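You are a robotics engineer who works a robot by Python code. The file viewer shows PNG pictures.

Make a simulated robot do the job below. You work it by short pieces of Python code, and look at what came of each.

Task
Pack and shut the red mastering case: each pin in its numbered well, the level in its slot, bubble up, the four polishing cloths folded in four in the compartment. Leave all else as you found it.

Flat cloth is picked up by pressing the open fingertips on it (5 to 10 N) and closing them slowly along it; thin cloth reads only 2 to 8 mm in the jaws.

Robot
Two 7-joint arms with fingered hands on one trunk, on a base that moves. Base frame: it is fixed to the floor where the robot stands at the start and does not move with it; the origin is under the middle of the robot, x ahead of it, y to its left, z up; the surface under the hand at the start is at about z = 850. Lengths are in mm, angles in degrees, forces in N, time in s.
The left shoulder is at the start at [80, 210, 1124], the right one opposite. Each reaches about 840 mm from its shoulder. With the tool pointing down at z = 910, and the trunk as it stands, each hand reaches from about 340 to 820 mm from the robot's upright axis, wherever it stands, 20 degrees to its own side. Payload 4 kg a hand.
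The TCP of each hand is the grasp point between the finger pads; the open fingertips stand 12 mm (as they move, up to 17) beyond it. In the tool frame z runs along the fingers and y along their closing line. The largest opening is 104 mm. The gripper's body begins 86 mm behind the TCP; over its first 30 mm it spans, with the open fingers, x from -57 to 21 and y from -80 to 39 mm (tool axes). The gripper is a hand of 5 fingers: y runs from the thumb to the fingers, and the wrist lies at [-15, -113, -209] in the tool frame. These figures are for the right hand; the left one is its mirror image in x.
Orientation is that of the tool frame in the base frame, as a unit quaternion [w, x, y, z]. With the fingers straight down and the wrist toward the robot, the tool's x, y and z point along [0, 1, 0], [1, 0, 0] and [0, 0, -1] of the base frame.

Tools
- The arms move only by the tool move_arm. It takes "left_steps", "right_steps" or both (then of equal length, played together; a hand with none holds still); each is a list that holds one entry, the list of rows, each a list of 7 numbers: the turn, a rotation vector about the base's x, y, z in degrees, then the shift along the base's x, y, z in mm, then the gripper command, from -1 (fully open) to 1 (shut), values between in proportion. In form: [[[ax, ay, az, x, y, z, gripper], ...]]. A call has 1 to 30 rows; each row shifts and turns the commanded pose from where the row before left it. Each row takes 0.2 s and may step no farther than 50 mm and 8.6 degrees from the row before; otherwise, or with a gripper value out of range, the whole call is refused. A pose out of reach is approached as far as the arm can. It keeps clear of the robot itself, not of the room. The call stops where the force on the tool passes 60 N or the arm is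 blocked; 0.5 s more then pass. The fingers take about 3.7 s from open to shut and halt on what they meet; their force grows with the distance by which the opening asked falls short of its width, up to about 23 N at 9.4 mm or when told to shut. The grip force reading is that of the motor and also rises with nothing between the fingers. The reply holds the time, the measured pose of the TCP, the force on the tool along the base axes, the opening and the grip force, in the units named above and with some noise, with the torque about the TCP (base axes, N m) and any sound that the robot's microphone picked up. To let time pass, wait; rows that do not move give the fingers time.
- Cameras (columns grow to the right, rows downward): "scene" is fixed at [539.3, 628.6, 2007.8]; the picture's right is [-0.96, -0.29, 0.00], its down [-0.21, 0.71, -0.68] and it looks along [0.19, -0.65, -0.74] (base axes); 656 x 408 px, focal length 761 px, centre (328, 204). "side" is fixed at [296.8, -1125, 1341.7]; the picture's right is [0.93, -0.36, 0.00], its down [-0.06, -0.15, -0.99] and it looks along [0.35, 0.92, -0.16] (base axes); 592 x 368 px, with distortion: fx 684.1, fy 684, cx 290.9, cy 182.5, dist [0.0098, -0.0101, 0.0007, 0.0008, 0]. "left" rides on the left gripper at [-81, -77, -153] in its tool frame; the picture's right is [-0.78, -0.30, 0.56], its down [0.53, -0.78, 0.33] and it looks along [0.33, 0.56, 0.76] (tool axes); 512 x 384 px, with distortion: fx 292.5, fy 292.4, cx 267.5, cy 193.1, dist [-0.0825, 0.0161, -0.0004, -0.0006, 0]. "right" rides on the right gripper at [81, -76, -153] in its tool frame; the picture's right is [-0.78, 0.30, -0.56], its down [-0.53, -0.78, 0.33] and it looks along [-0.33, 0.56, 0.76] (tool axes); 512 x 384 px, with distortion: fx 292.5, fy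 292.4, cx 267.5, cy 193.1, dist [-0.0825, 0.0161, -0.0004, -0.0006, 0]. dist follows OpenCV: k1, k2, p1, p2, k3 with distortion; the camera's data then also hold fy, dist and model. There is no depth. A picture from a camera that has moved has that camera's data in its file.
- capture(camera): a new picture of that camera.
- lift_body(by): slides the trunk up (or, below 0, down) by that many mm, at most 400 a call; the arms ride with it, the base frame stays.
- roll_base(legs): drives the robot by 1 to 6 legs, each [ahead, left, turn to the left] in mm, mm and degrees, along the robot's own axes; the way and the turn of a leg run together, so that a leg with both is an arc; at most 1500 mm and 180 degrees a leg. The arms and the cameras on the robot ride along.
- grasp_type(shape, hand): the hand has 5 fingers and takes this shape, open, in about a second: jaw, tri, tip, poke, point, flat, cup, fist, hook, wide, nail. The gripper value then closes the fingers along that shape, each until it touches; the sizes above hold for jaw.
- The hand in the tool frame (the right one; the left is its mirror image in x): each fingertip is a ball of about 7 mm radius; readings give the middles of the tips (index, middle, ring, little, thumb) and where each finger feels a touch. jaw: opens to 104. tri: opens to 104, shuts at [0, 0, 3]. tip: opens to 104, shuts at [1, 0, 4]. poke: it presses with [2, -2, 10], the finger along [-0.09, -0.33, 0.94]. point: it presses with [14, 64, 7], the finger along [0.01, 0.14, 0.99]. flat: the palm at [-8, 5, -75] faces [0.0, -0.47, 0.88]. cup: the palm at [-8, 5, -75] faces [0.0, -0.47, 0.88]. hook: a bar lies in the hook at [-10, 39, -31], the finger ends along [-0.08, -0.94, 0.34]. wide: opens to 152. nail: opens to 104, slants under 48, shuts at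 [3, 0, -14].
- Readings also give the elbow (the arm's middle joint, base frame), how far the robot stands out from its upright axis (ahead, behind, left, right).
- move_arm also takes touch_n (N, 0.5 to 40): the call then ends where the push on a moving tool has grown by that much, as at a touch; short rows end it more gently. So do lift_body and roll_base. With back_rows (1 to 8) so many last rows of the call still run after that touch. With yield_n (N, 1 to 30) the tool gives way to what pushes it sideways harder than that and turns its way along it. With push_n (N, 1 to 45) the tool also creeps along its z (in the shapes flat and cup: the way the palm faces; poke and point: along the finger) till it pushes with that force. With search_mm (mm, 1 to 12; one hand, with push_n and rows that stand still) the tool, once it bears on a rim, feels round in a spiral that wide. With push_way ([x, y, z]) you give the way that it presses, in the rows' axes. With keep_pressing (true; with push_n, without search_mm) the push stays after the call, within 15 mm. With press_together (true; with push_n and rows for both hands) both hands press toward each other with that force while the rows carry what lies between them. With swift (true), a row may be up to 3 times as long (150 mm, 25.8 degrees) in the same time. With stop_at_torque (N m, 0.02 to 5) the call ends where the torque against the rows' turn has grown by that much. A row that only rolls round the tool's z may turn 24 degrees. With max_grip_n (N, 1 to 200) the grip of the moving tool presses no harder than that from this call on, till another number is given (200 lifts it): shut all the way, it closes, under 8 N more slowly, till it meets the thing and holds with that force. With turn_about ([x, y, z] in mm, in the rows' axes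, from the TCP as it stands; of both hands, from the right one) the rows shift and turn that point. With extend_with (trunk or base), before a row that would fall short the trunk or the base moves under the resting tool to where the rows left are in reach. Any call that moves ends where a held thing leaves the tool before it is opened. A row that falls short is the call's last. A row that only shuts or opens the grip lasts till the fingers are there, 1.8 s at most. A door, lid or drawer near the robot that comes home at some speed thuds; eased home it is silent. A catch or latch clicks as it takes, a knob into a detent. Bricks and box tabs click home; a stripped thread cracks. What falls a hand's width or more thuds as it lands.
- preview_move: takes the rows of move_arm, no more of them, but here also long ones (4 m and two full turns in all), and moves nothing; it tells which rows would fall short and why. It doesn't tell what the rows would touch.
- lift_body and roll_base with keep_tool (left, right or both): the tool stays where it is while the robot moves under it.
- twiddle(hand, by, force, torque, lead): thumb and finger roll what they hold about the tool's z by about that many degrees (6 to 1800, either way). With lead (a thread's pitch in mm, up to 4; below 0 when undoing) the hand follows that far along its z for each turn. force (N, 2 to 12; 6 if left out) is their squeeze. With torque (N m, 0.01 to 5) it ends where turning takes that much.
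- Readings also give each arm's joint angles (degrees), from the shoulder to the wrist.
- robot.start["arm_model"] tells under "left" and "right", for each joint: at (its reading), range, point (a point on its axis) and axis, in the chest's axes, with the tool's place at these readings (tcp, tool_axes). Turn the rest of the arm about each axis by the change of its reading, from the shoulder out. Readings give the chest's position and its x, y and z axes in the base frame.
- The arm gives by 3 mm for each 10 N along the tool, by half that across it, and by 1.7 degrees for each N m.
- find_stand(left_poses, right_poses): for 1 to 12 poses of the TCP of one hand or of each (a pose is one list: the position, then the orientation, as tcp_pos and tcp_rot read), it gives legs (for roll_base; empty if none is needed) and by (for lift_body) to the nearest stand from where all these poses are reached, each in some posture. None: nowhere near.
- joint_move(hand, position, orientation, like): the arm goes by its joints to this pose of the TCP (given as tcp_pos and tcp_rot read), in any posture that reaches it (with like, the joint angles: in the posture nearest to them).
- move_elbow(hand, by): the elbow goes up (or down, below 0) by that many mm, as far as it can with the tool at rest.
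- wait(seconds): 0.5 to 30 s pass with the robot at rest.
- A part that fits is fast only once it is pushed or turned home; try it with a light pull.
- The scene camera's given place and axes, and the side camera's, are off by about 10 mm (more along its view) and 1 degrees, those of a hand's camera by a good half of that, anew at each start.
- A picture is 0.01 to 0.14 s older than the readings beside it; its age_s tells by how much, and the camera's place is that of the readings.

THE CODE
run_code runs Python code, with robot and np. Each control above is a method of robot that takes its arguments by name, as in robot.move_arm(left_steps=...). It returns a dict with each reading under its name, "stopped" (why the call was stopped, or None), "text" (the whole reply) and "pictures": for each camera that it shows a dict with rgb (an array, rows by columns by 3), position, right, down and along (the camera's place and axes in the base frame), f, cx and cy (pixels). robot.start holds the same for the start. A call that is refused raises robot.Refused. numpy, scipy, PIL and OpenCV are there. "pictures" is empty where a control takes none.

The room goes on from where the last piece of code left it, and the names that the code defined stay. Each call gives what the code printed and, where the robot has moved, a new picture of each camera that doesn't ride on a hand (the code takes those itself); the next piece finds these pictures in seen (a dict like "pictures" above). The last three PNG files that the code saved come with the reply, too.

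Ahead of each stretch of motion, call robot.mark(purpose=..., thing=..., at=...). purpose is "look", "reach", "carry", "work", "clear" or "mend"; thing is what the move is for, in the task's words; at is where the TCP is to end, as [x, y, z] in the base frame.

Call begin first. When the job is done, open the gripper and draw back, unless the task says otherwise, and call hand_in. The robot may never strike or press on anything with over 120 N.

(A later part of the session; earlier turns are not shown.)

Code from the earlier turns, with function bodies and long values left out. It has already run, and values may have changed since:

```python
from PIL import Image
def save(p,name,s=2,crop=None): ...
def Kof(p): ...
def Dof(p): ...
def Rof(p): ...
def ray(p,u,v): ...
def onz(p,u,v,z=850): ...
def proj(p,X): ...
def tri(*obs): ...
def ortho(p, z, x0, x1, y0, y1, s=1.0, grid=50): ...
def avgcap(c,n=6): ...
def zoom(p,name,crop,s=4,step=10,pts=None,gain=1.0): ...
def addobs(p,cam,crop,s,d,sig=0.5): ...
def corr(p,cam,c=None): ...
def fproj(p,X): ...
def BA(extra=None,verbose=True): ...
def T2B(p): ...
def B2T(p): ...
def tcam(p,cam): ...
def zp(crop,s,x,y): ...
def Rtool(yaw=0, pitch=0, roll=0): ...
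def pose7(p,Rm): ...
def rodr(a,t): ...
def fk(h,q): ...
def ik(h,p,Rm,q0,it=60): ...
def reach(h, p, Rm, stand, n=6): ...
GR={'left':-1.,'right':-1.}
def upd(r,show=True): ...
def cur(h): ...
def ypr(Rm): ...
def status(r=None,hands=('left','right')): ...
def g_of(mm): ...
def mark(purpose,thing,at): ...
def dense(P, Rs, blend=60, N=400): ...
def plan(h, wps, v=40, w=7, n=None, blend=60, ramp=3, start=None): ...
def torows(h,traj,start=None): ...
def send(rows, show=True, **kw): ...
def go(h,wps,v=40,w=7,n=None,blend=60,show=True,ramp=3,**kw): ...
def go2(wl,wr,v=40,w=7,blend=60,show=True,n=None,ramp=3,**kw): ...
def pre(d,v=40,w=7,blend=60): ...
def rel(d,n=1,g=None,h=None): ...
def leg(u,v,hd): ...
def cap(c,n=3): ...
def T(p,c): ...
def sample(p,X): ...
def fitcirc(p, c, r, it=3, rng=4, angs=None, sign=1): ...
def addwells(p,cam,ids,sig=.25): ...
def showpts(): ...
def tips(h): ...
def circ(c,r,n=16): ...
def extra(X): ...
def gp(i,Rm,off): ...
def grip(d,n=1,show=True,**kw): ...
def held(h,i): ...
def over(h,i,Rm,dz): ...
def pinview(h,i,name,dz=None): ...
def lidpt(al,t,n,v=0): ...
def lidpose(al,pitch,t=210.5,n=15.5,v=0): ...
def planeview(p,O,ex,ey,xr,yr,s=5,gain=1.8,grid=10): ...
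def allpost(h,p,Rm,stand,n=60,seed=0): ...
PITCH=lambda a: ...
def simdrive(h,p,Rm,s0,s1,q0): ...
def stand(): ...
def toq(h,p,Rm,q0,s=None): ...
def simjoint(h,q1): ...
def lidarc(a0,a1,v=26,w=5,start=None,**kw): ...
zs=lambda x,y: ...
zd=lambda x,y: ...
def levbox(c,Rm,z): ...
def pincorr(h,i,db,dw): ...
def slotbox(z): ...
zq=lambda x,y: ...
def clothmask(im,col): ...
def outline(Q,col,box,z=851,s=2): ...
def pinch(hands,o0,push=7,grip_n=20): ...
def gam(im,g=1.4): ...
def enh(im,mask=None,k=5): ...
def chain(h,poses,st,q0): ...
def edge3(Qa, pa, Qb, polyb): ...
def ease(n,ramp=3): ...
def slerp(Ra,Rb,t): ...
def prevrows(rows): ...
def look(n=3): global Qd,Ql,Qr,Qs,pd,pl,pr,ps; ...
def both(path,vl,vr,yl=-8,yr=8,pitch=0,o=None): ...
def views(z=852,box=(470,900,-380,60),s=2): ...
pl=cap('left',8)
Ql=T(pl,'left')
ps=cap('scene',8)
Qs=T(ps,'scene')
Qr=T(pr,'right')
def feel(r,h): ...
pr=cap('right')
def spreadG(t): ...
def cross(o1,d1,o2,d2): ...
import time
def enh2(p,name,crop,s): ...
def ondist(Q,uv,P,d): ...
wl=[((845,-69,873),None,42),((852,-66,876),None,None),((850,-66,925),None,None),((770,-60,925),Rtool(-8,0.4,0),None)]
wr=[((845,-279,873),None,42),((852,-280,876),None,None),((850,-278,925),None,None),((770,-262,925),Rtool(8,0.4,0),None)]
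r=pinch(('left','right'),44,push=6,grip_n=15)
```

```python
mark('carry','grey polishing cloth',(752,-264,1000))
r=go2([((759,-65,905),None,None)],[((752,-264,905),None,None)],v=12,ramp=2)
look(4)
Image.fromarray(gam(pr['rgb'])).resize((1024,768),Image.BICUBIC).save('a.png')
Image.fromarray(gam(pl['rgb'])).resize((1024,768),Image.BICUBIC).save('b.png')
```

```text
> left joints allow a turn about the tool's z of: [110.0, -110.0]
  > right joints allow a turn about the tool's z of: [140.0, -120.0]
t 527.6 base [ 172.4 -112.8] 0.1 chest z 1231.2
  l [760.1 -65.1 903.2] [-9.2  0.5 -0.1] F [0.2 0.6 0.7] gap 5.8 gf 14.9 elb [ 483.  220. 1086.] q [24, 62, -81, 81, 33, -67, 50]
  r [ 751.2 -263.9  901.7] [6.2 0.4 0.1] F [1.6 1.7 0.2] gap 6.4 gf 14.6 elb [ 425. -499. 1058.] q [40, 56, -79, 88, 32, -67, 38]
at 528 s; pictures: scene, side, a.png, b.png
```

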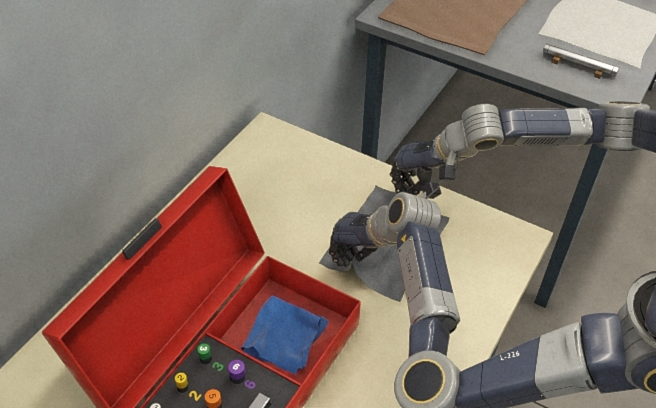

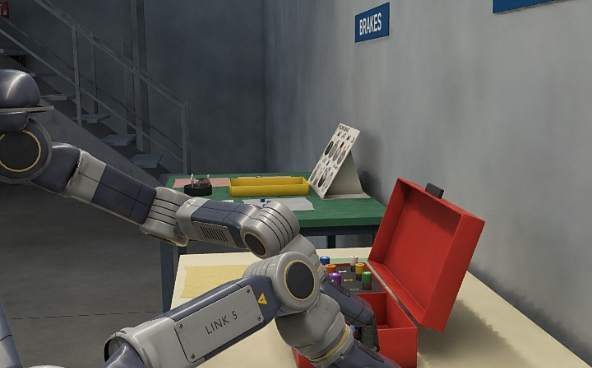

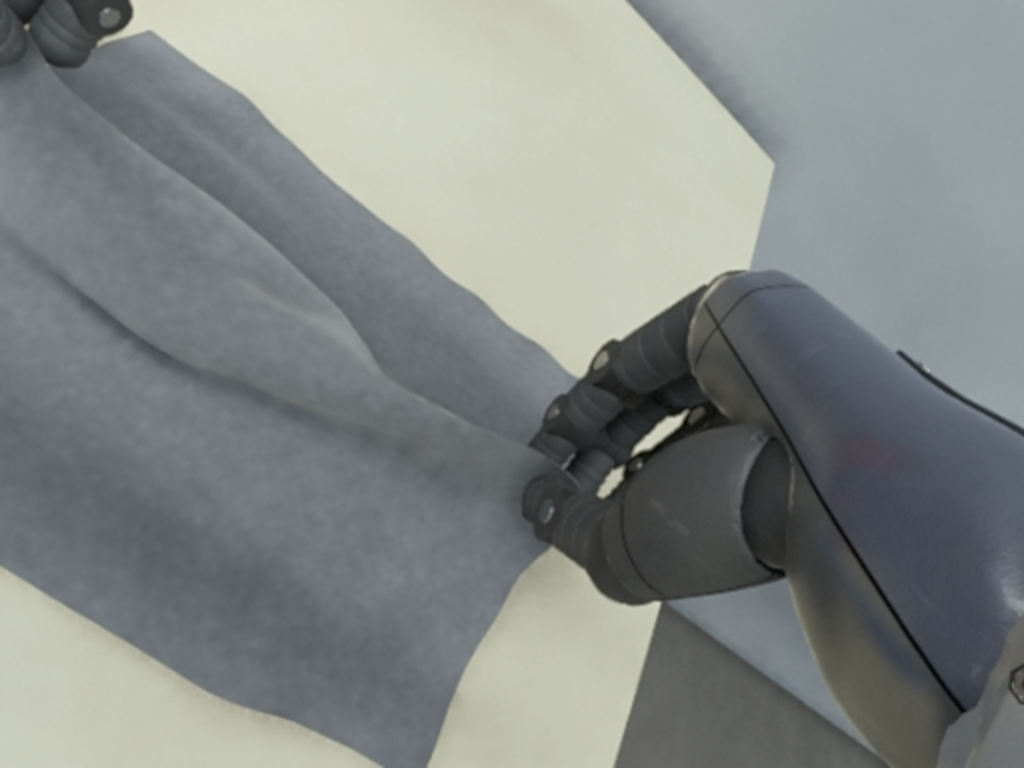

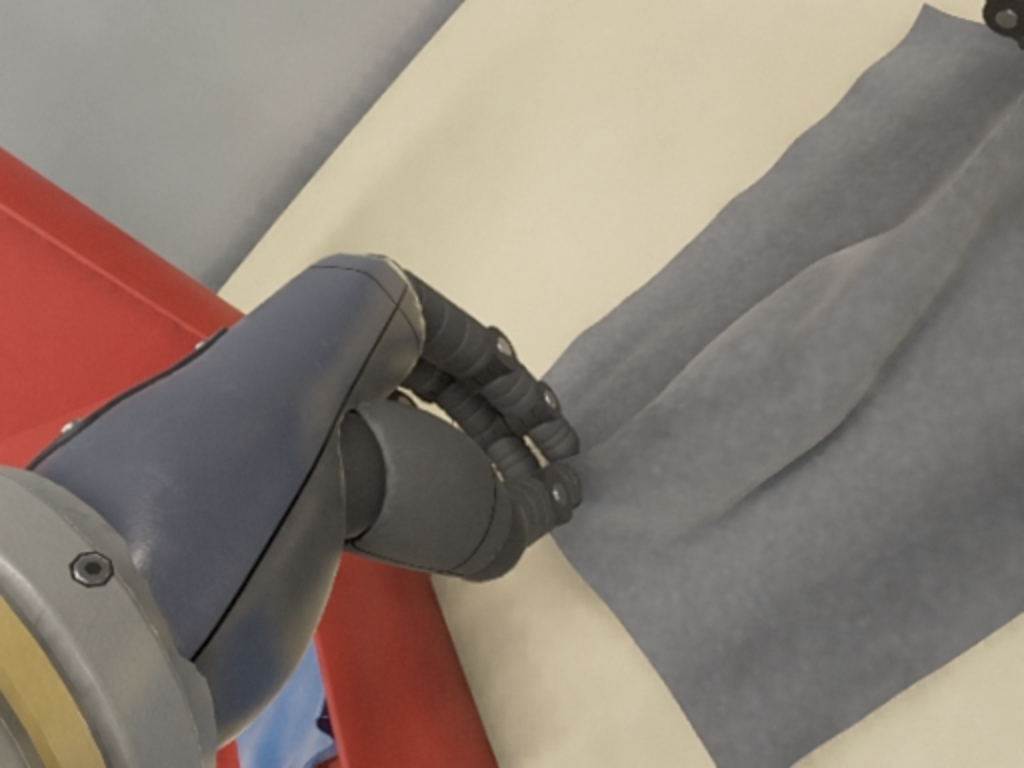

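```python
r=go2([((759,-64,1000),None,None)],[((754,-265,1000),None,None)],v=22,ramp=2)
time.sleep(1.5);look(4)
Image.fromarray(gam(pr['rgb'])).resize((1024,768),Image.BICUBIC).save('a.png')
Image.fromarray(gam(pl['rgb'])).resize((1024,768),Image.BICUBIC).save('b.png')
zoom(ps,'c.png',(310,140,470,300),6,gain=1.5)
```

```text
> left joints allow a turn about the tool's z of: [120.0, -120.0]
  > right joints allow a turn about the tool's z of: [130.0, -130.0]
t 529.4 base [ 172.4 -112.8] 0.1 chest z 1232.1
  l [ 758.4  -64.  1000.5] [-9.2  0.5 -0.1] F [-0.1  0.2  0.1] gap 5.8 gf 15.2 elb [ 504.  224. 1133.] q [23, 72, -74, 86, 42, -78, 48]
  r [ 753.9 -265.6  999.5] [6.2 0.5 0.2] F [ 0.6 -1.5 -1.2] gap 6.4 gf 15.5 elb [ 453. -506. 1105.] q [38, 66, -70, 92, 42, -79, 38]
at 531 s; pictures: scene, side, a.png, b.png, c.png
```

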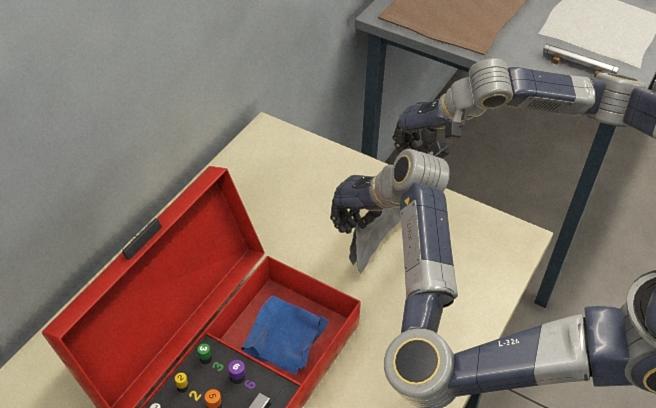

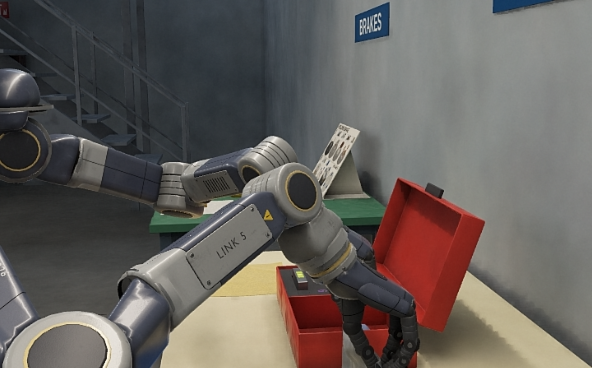

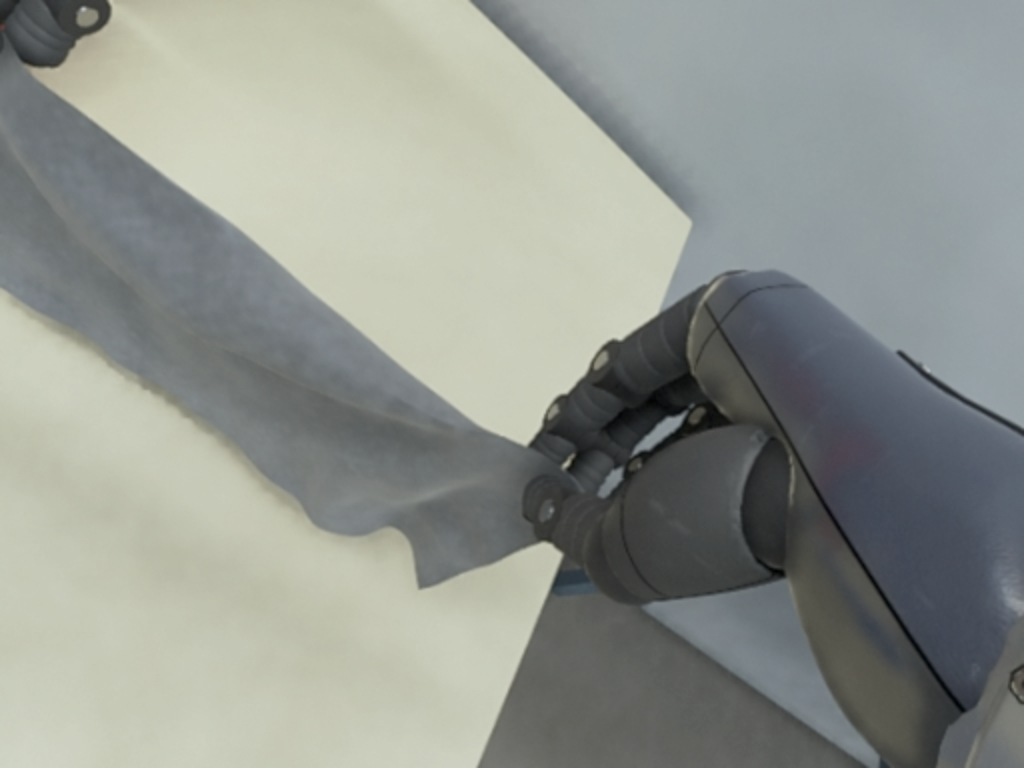

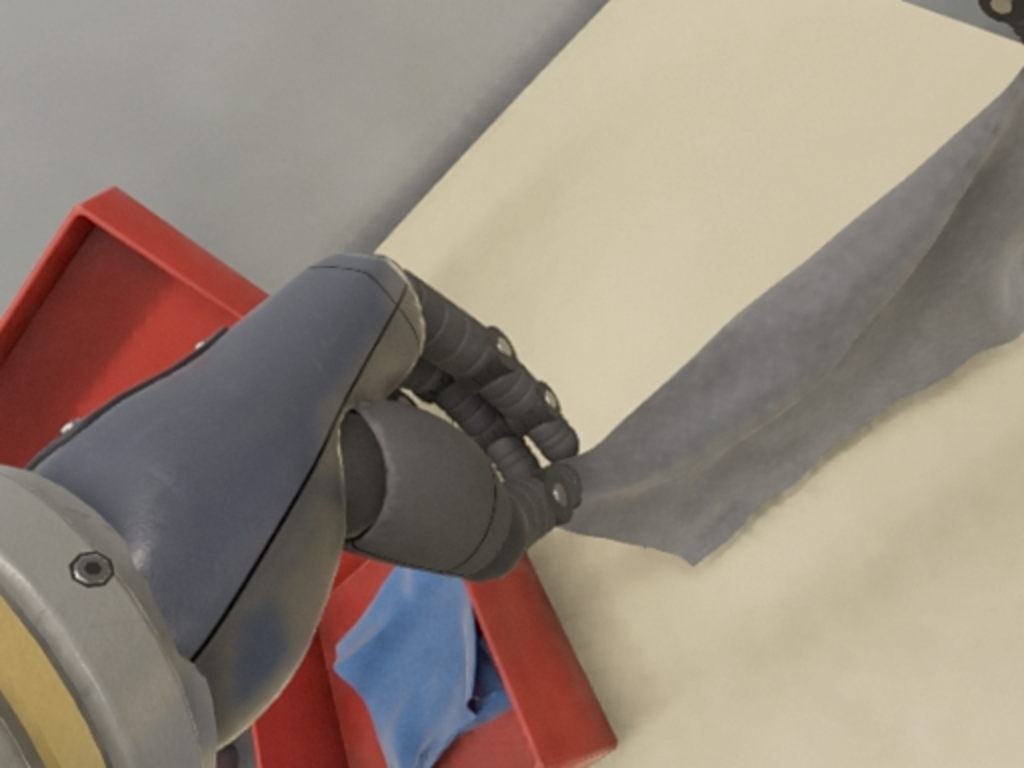

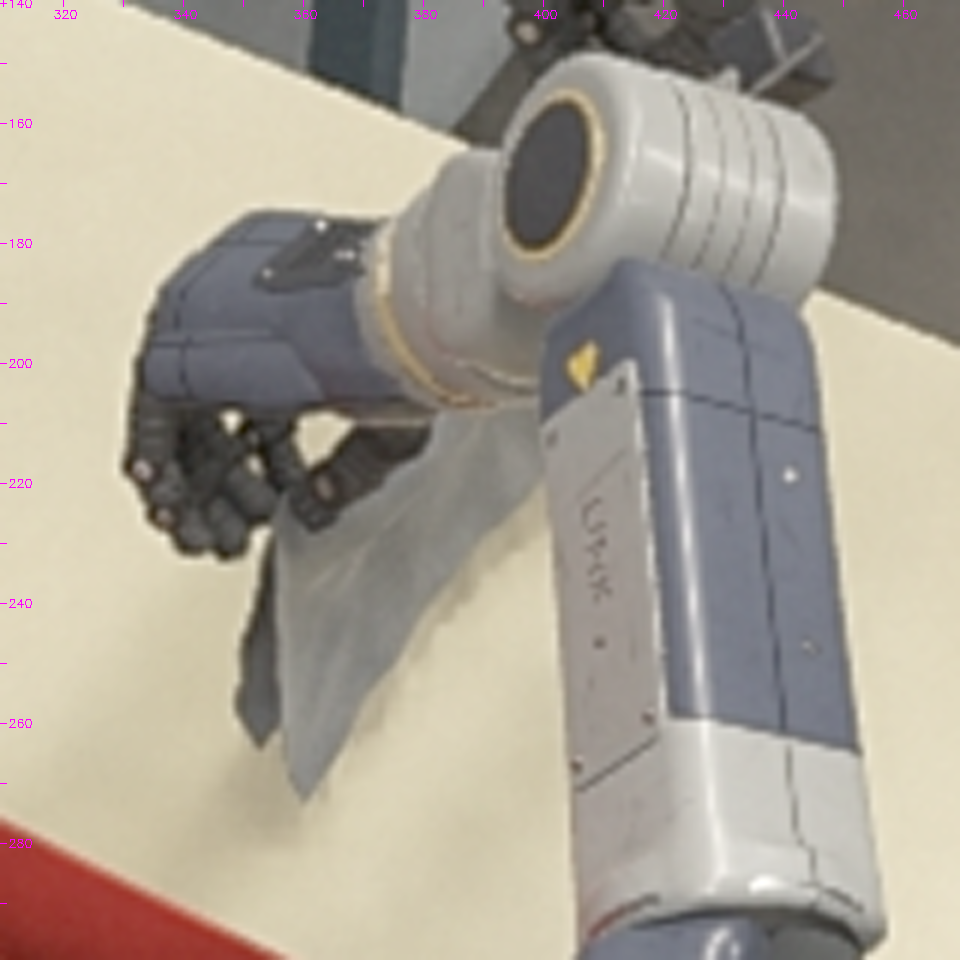

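```python
NL,e=tri((Ql,348,283),(Qs,360,273));print(NL,e,np.linalg.norm(NL-cur('left')[0]))
print('FL if same v',[np.round(onz(Qs,353,264,z)) for z in (875,885,895)])
print('NR',ondist(Qr,(210,294),cur('right')[0],118))
botL=[(348,283),(375,257),(410,232),(450,205),(490,178),(510,168)]
for p in [(2,145),(40,170),(75,190),(110,218),(150,250)]:
    b=edge3(Qr,p,Ql,botL);print('bot',p,np.round(b[1],1),round(b[0],1),np.round(b[2]))
```

```text
[745.7 -55.5 866.4] [1.2, 1.2] 134.92702157641025
FL if same v [array([766., -62., 875.]), array([763., -55., 885.]), array([759., -48., 895.])]
NR [ 736.3 -281.2  883.9]
bot (2, 145) [ 697.9 -139.6 1037.3] 0.0 [435. 215.]
bot (40, 170) [793.5 -43.7 700.6] 0.0 [361. 270.]
bot (75, 190) [ 754.8 -125.6  846.4] 1.3 [404. 236.]
bot (110, 218) [ 869.  -134.6  442. ] 0.0 [407. 234.]
bot (150, 250) [ 834.  -241.3  538.4] 0.0 [455. 202.]
at 531 s; pictures: none, as the robot has not moved
```

```python
mark('work','grey polishing cloth',(770,-265,870))
path=[(640,1003),(655,975),(745,895),(772,871)]
wl,wr=both(path,-64,-265,yl=-8,yr=8)
r=go2(wl,wr,v=22,blend=30)
look(4)
views(853,(560,920,-340,20),2.4)
```

```text
> left joints allow a turn about the tool's z of: [100.0, -100.0]
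  > right joints allow a turn about the tool's z of: [120.0, -100.0]
t 535.1 base [ 172.4 -112.8] 0.1 chest z 1231.3
  l [772.2 -63.4 870. ] [-8.  -0.1  0.1] F [-1.5 -0.2  2.6] gap 5.8 gf 15.0 elb [ 485.  213. 1083.] q [22, 61, -84, 75, 32, -62, 51]
  r [ 772.  -264.6  870.8] [ 7.8 -0.2 -0.1] F [-1.2  1.  -1.2] gap 6.4 gf 15.1 elb [ 433. -491. 1058.] q [38, 56, -80, 80, 34, -61, 35]
at 535 s; pictures: scene, side, a.png, b.png, c.png
```

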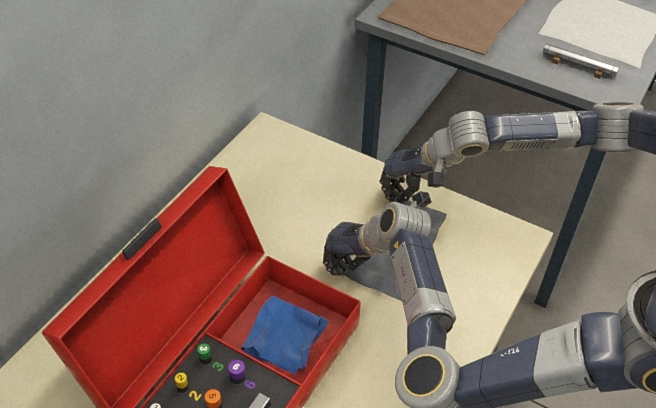

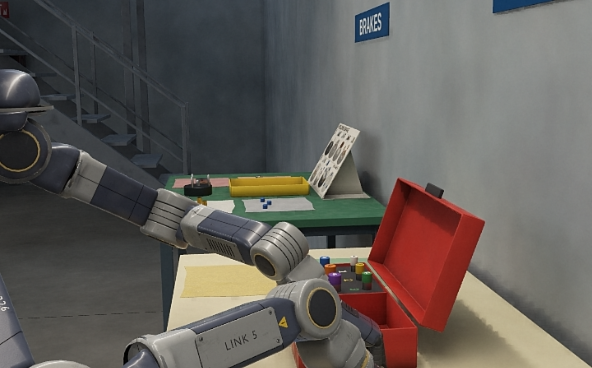

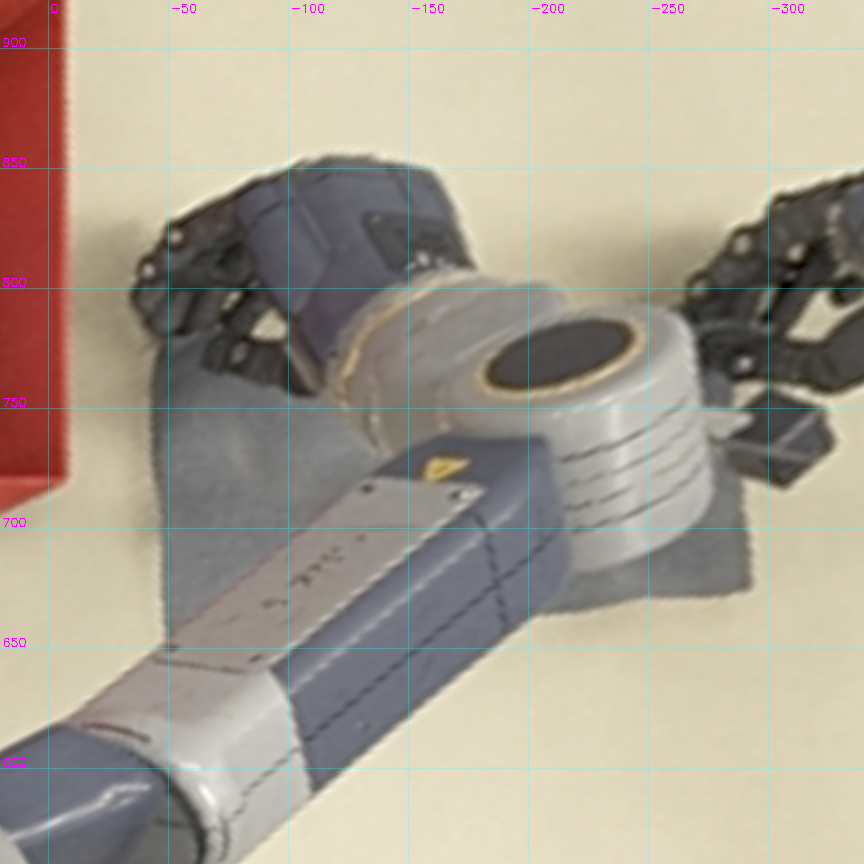

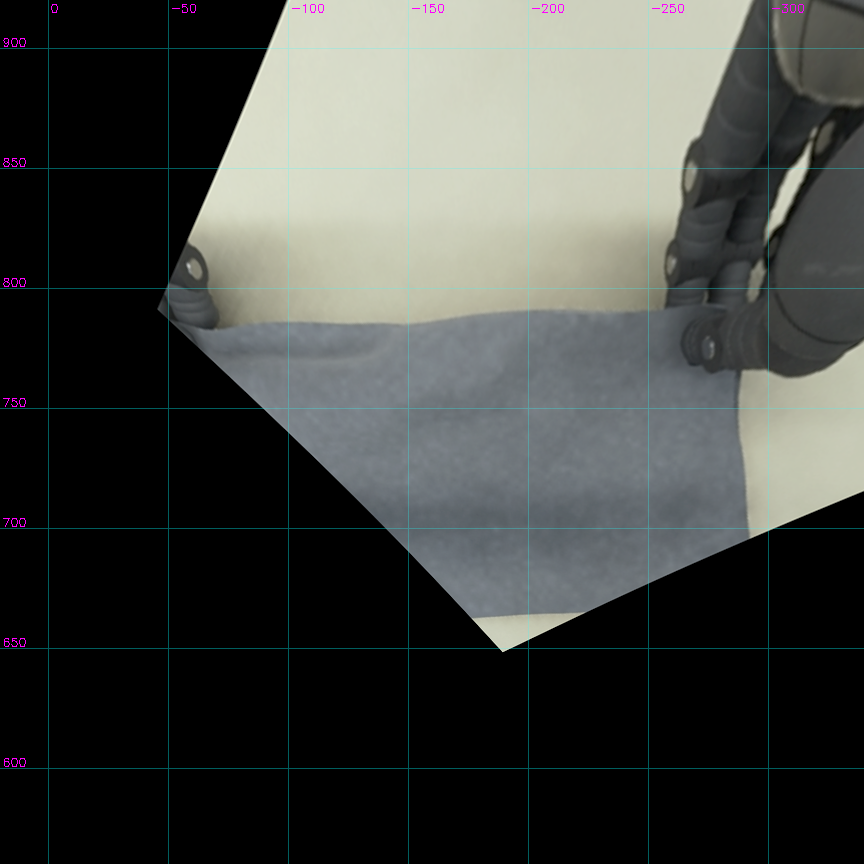

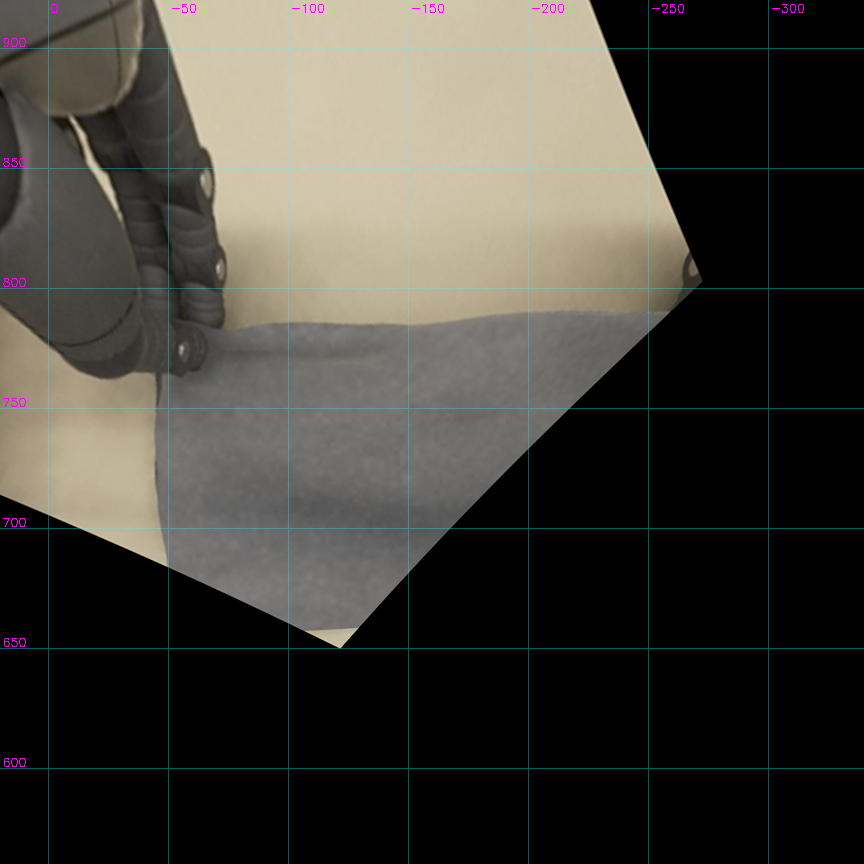

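```python
wl=[((782,-63,915),None,90),((722,-166,925),Rtool(-90,0.5,0),None)]
wr=[((782,-268,915),None,None),((690,-345,985),Rtool(8,0,15),None)]
pre({'left':wl,'right':wr},v=26,w=7,blend=30)
mark('clear','grey polishing cloth',(782,-268,915))
r=send({h:rel((7,0,-1),4,g_of(30),h) for h in ('left','right')},show=False)
mark('reach','grey polishing cloth',(722,-166,925))
r=go2(wl,wr,v=26,w=7,blend=30)
look(5)
views(854,(600,840,-330,0),3)
```

```text
17 rows: every row is in reach
left fingertips at the last pose, as now bent (base frame): [[649.0, -351.0, 921.0], [666.0, -355.0, 922.0], [682.0, -355.0, 924.0], [696.0, -360.0, 937.0], [658.0, -339.0, 924.0]]
right fingertips at the last pose, as now bent (base frame): [[592.0, -503.0, 984.0], [589.0, -519.0, 980.0], [584.0, -534.0, 979.0], [584.0, -553.0, 986.0], [579.0, -506.0, 985.0]]
  > left joints allow a turn about the tool's z of: [40.0, -180.0]
  > right joints allow a turn about the tool's z of: [170.0, -170.0]
t 540.9 base [ 172.4 -112.8] 0.1 chest z 1231.4
  l [ 721.5 -165.5  924.5] [-90.1   0.5  -0.1] F [-1.1  0.3  1.3] gap 91.1 gf 0.1 elb [ 521.  163. 1117.] q [10, 69, -72, 55, 92, -68, -54]
  r [ 690.3 -344.7  985.4] [ 8.2  0.2 15.1] F [0.1 0.1 0.1] gap 29.0 gf 0.1 elb [ 341. -556. 1062.] q [64, 57, -70, 101, 60, -72, 21]
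at 541 s; pictures: scene, side, a.png, b.png, c.png
```

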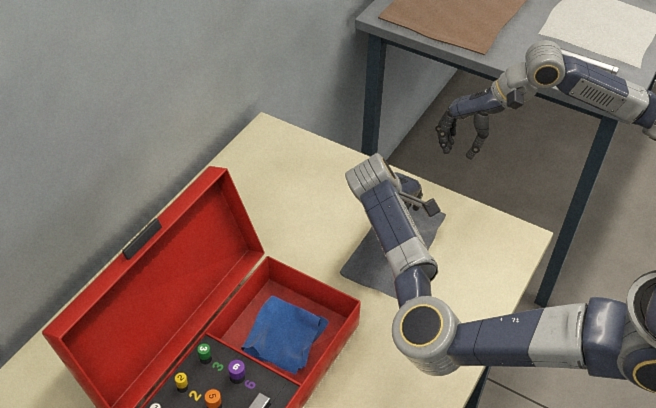

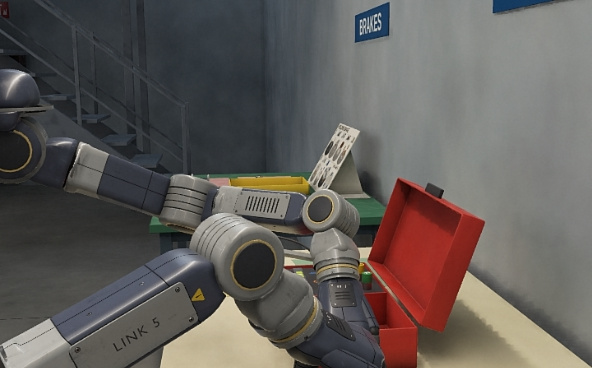

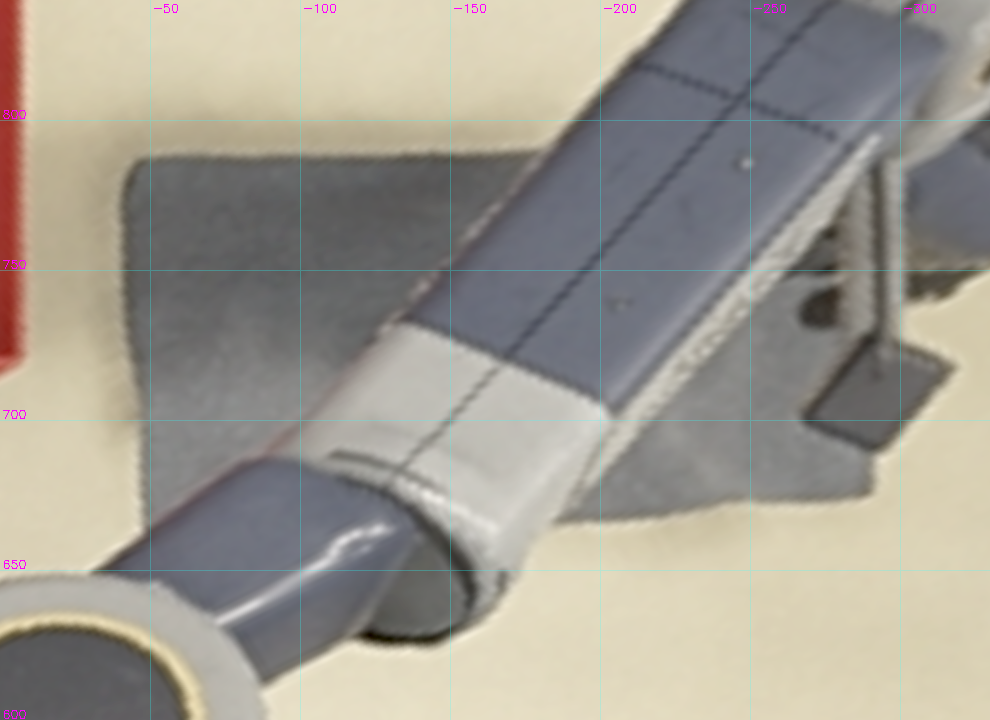

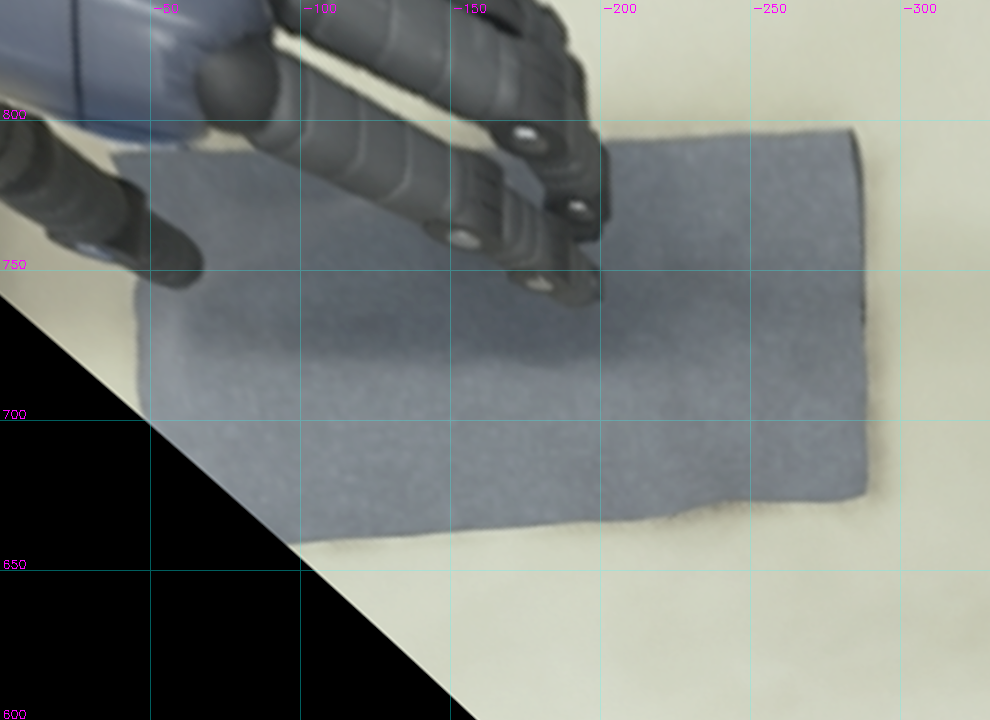

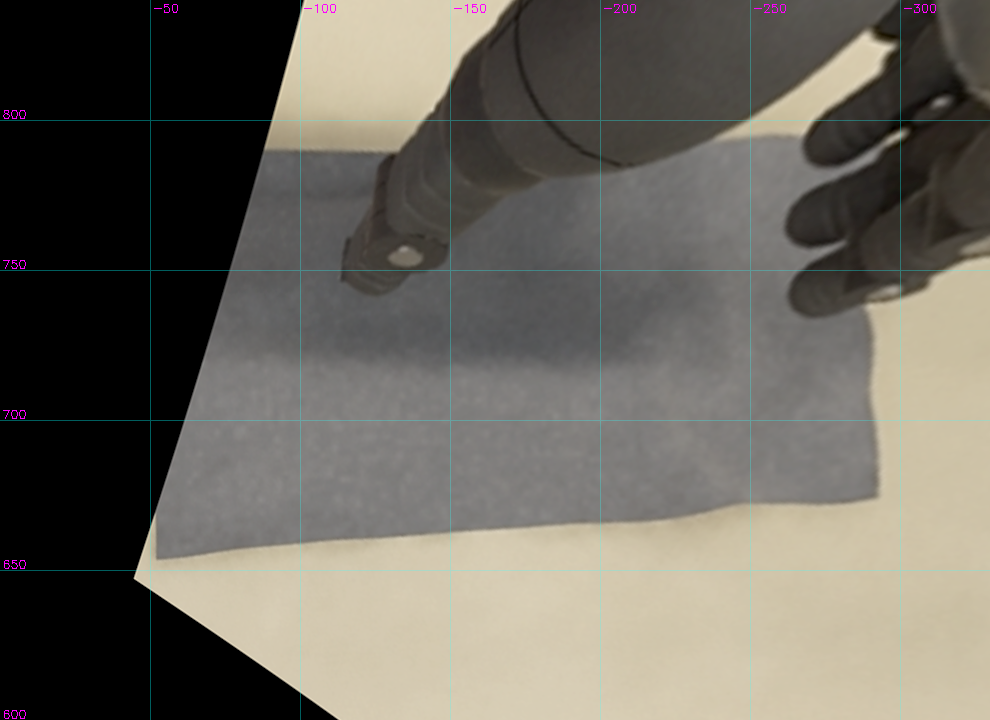

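```python
mark('reach','grey polishing cloth',(723,-167,866))
r=go('left',[((723,-167,868),Rtool(-87,0.5,0),None)],v=16,show=False)
mark('work','grey polishing cloth',(723,-167,863))
r=send({'left':[[0]*6+[GR['left']]]*3},push_n=7);feel(r,'left')
r=send({'left':[[0]*6+[g_of(o)] for o in np.arange(86,33,-4)]},push_n=7,max_grip_n=20);feel(r,'left')
look(4)
Image.fromarray(gam(pr['rgb'])).resize((1024,768),Image.BICUBIC).save('a.png')
Image.fromarray(gam(pl['rgb'])).resize((1024,768),Image.BICUBIC).save('b.png')
```

```text
> left joints allow a turn about the tool's z of: [40.0, -170.0]
t 544.6 base [ 172.4 -112.8] 0.1 chest z 1230.8
  l [ 723.2 -167.7  862.7] [-86.9   0.6  -0.3] F [-0.   0.4  1.8] gap 91.1 gf 0.2 elb [ 510.  155. 1091.] q [9, 63, -74, 51, 91, -61, -57]
  r [ 690.2 -344.8  985.6] [ 8.2  0.2 15.1] F [-0.2 -0.1  1.3] gap 29.0 gf 0.2 elb [ 341. -559. 1065.] q [64, 58, -71, 101, 61, -72, 21]
  tips [[-6.0, 52.1, 3.7], [11.7, 51.9, 4.0], [28.4, 52.9, 1.0], [42.5, 52.4, -16.1], [-0.1, -54.0, 3.0]] touch None torque(tool) [0.  0.1 0.1] mean F [-0.61, 0.18, 0.91]
  > left joints allow a turn about the tool's z of: [40.0, -170.0]
t 551.1 base [ 172.4 -112.8] 0.1 chest z 1230.8
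  l [ 723.5 -168.2  862. ] [-86.8   1.    0.1] F [-0.9 -0.4  8.6] gap 21.2 gf 1.1 elb [ 509.  155. 1089.] q [9, 63, -74, 51, 90, -60, -57]
  r [ 690.2 -344.1  985.8] [ 8.2  0.2 15.1] F [ 0.2 -0.   1.3] gap 29.0 gf 0.1 elb [ 342. -559. 1065.] q [64, 58, -71, 101, 61, -72, 22]
  tips [[-5.9, 16.9, 3.4], [11.0, 17.9, 3.2], [26.5, 14.0, 0.1], [42.9, 15.0, -11.5], [-1.4, -12.4, 2.0]] touch None torque(tool) [ 0.2  0.2 -0. ] mean F [-0.34, 0.34, 6.51]
at 551 s; pictures: scene, side, a.png, b.png
```

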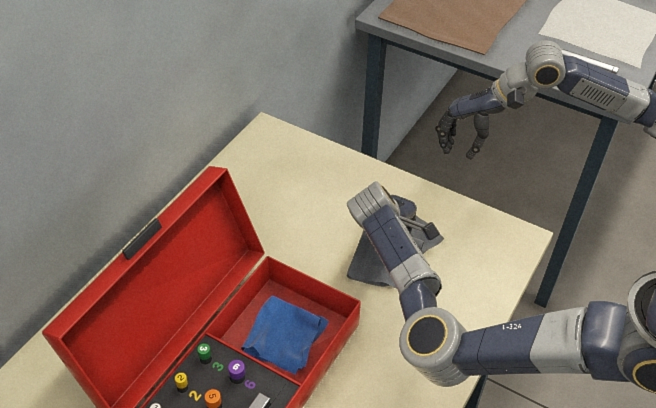

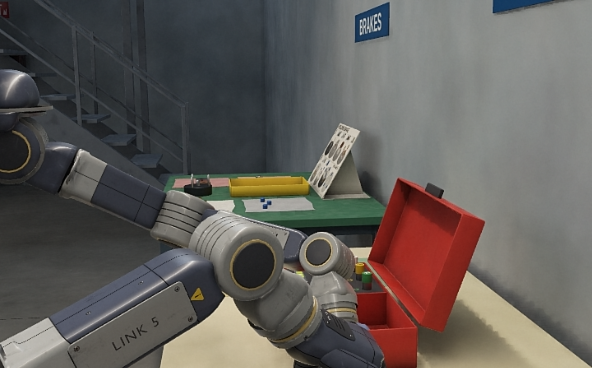

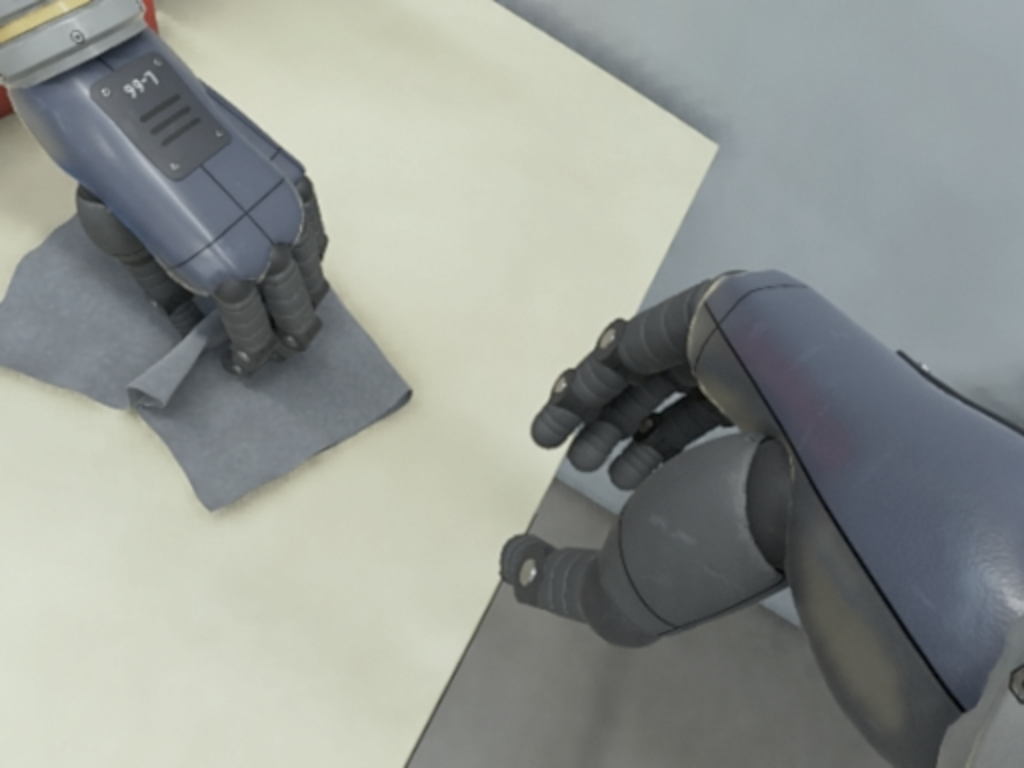

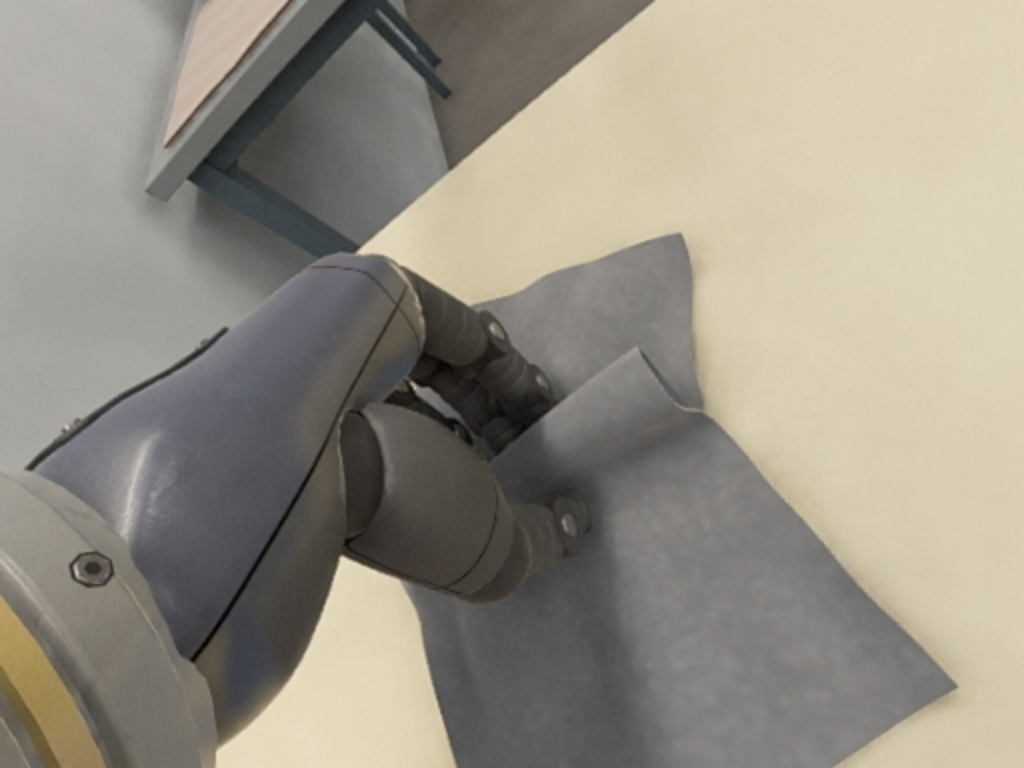

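```python
r=send({'left':[[0]*6+[g] for g in (g_of(18),g_of(14),g_of(10),1.,1.)]},push_n=7,max_grip_n=20);feel(r,'left')
mark('carry','grey polishing cloth',(723,-167,985))
r=go('left',[((723,-167,900),None,None),((723,-160,985),None,None)],v=18,ramp=3)
time.sleep(1.5);look(4)
Image.fromarray(gam(pr['rgb'])).resize((1024,768),Image.BICUBIC).save('a.png')
Image.fromarray(gam(pl['rgb'])).resize((1024,768),Image.BICUBIC).save('b.png')
```

```text
> left joints allow a turn about the tool's z of: [40.0, -170.0]
t 552.6 base [ 172.4 -112.8] 0.1 chest z 1230.8
  l [ 723.2 -167.6  861.5] [-86.8   1.   -0. ] F [1.  1.1 8.7] gap 11.3 gf 20.4 elb [ 509.  155. 1089.] q [9, 63, -74, 51, 90, -60, -57]
  r [ 690.3 -343.9  985.8] [ 8.2  0.2 15.1] F [0.3 0.2 1.4] gap 29.0 gf 0.1 elb [ 342. -559. 1065.] q [64, 58, -71, 101, 61, -72, 22]
  tips [[-6.0, 12.0, 2.7], [11.3, 12.7, 3.1], [27.2, 9.3, 0.9], [43.0, 10.3, -11.4], [-0.9, -3.2, 0.5]] touch None torque(tool) [-0.1  0.   0.1] mean F [0.54, 0.31, 7.45]
  > left joints allow a turn about the tool's z of: [50.0, -180.0]
t 555.1 base [ 172.4 -112.8] 0.1 chest z 1230.8
  l [ 723.2 -159.9  982.2] [-86.8   0.5   0. ] F [ 0.3 -0.   0.1] gap 6.0 gf 20.8 elb [ 527.  174. 1140.] q [12, 74, -70, 60, 92, -71, -46]
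  r [ 690.5 -344.1  985.6] [ 8.2  0.2 15.2] F [0.3 0.8 1.5] gap 29.0 gf 0.1 elb [ 341. -559. 1065.] q [64, 58, -71, 101, 61, -72, 22]
at 556 s; pictures: scene, side, a.png, b.png
```

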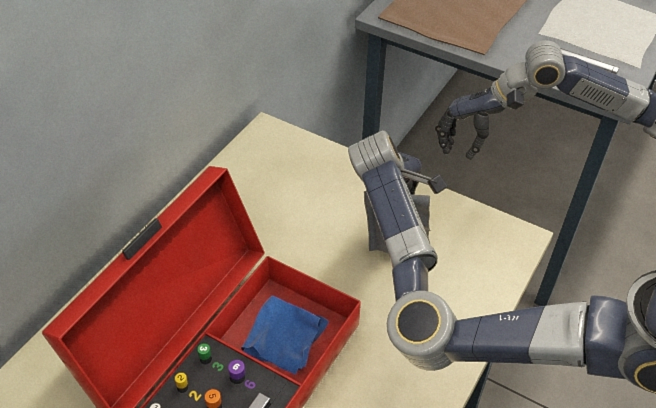

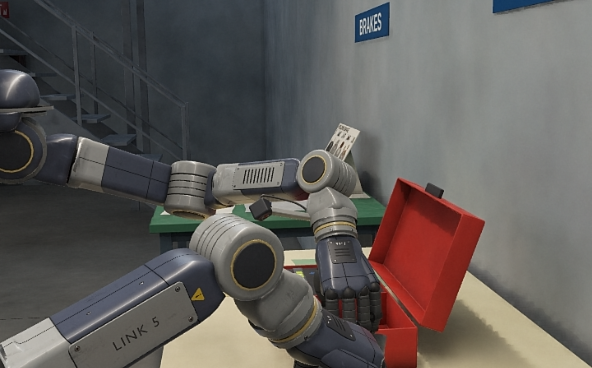

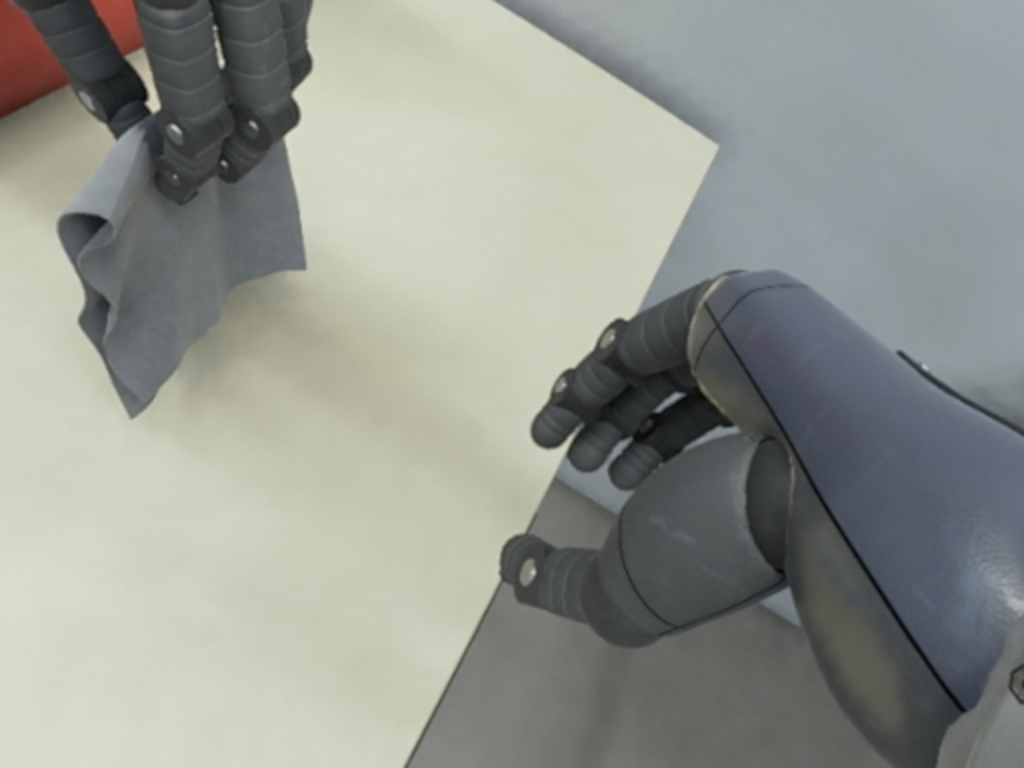

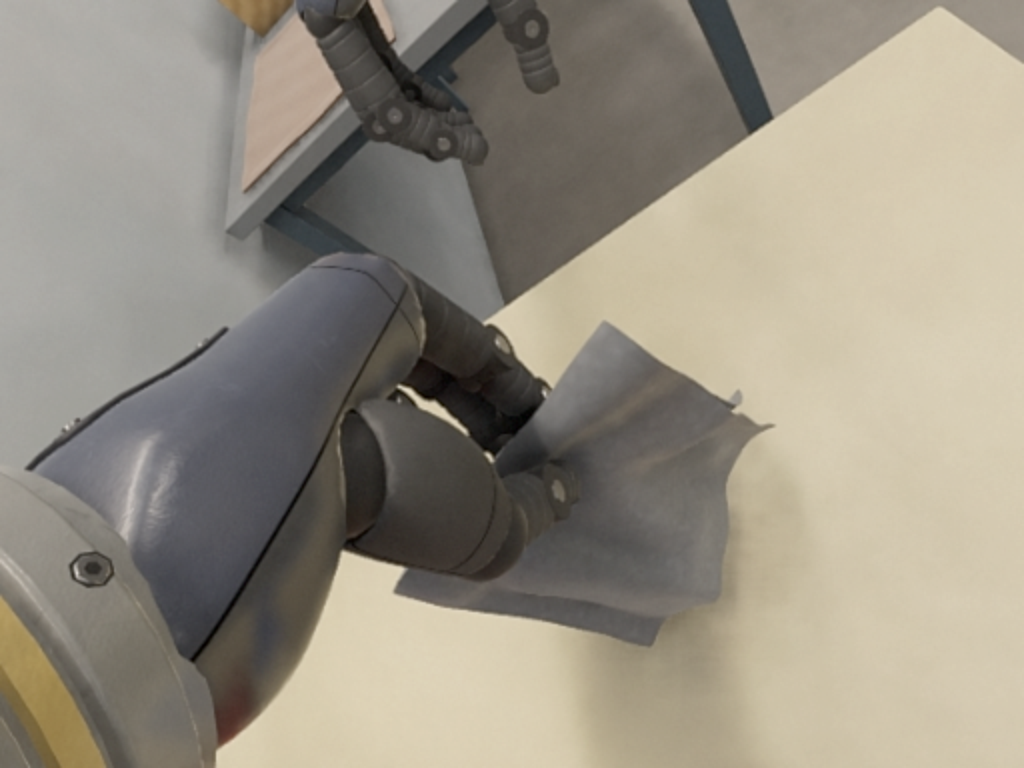

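```python
P=cur('left')[0];Rm=cur('left')[1]
def tl(X): return np.round(Rm.T@(X-P))
for nm,X in [('near bottom',tri((Qr,66,209),(Ql,387,213))),('near bottom2',tri((Qr,66,209),(Ql,369,196))),('apex near',tri((Qr,30,110),(Ql,303,161))),('far thumb',tri((Ql,326,322),(Qs,369,249))),('far finger',tri((Qr,152,134),(Qs,369,249))),('apex far',tri((Ql,197,297),(Qs,365,192)))]: print(nm,np.round(X[0]),X[1],'tool',tl(X[0]))
print(np.round(ondist(Qr,(152,134),P,112)),tl(ondist(Qr,(152,134),P,112)))
Image.fromarray(gam(ortho(Qs,858,660,940,0,280,3))).save('a.png')
```

```text
near bottom [ 661. -180.  880.] [0.2, 0.2] tool [-63.  16. 102.]
near bottom2 [ 661. -191.  903.] [4.3, 4.3] tool [-64.  27.  80.]
apex near [ 675. -183. 1004.] [4.3, 4.3] tool [-50.  21. -22.]
far thumb [ 760. -117.  864.] [2.1, 2.1] tool [ 39. -41. 118.]
far finger [ 794. -158.  822.] [16.8, 16.8] tool [ 70.   1. 160.]
apex far [ 793. -146.  986.] [1.0, 1.0] tool [ 70. -10.  -4.]
[ 773. -188.  886.] [48. 30. 96.]
at 556 s; pictures: a.png
```

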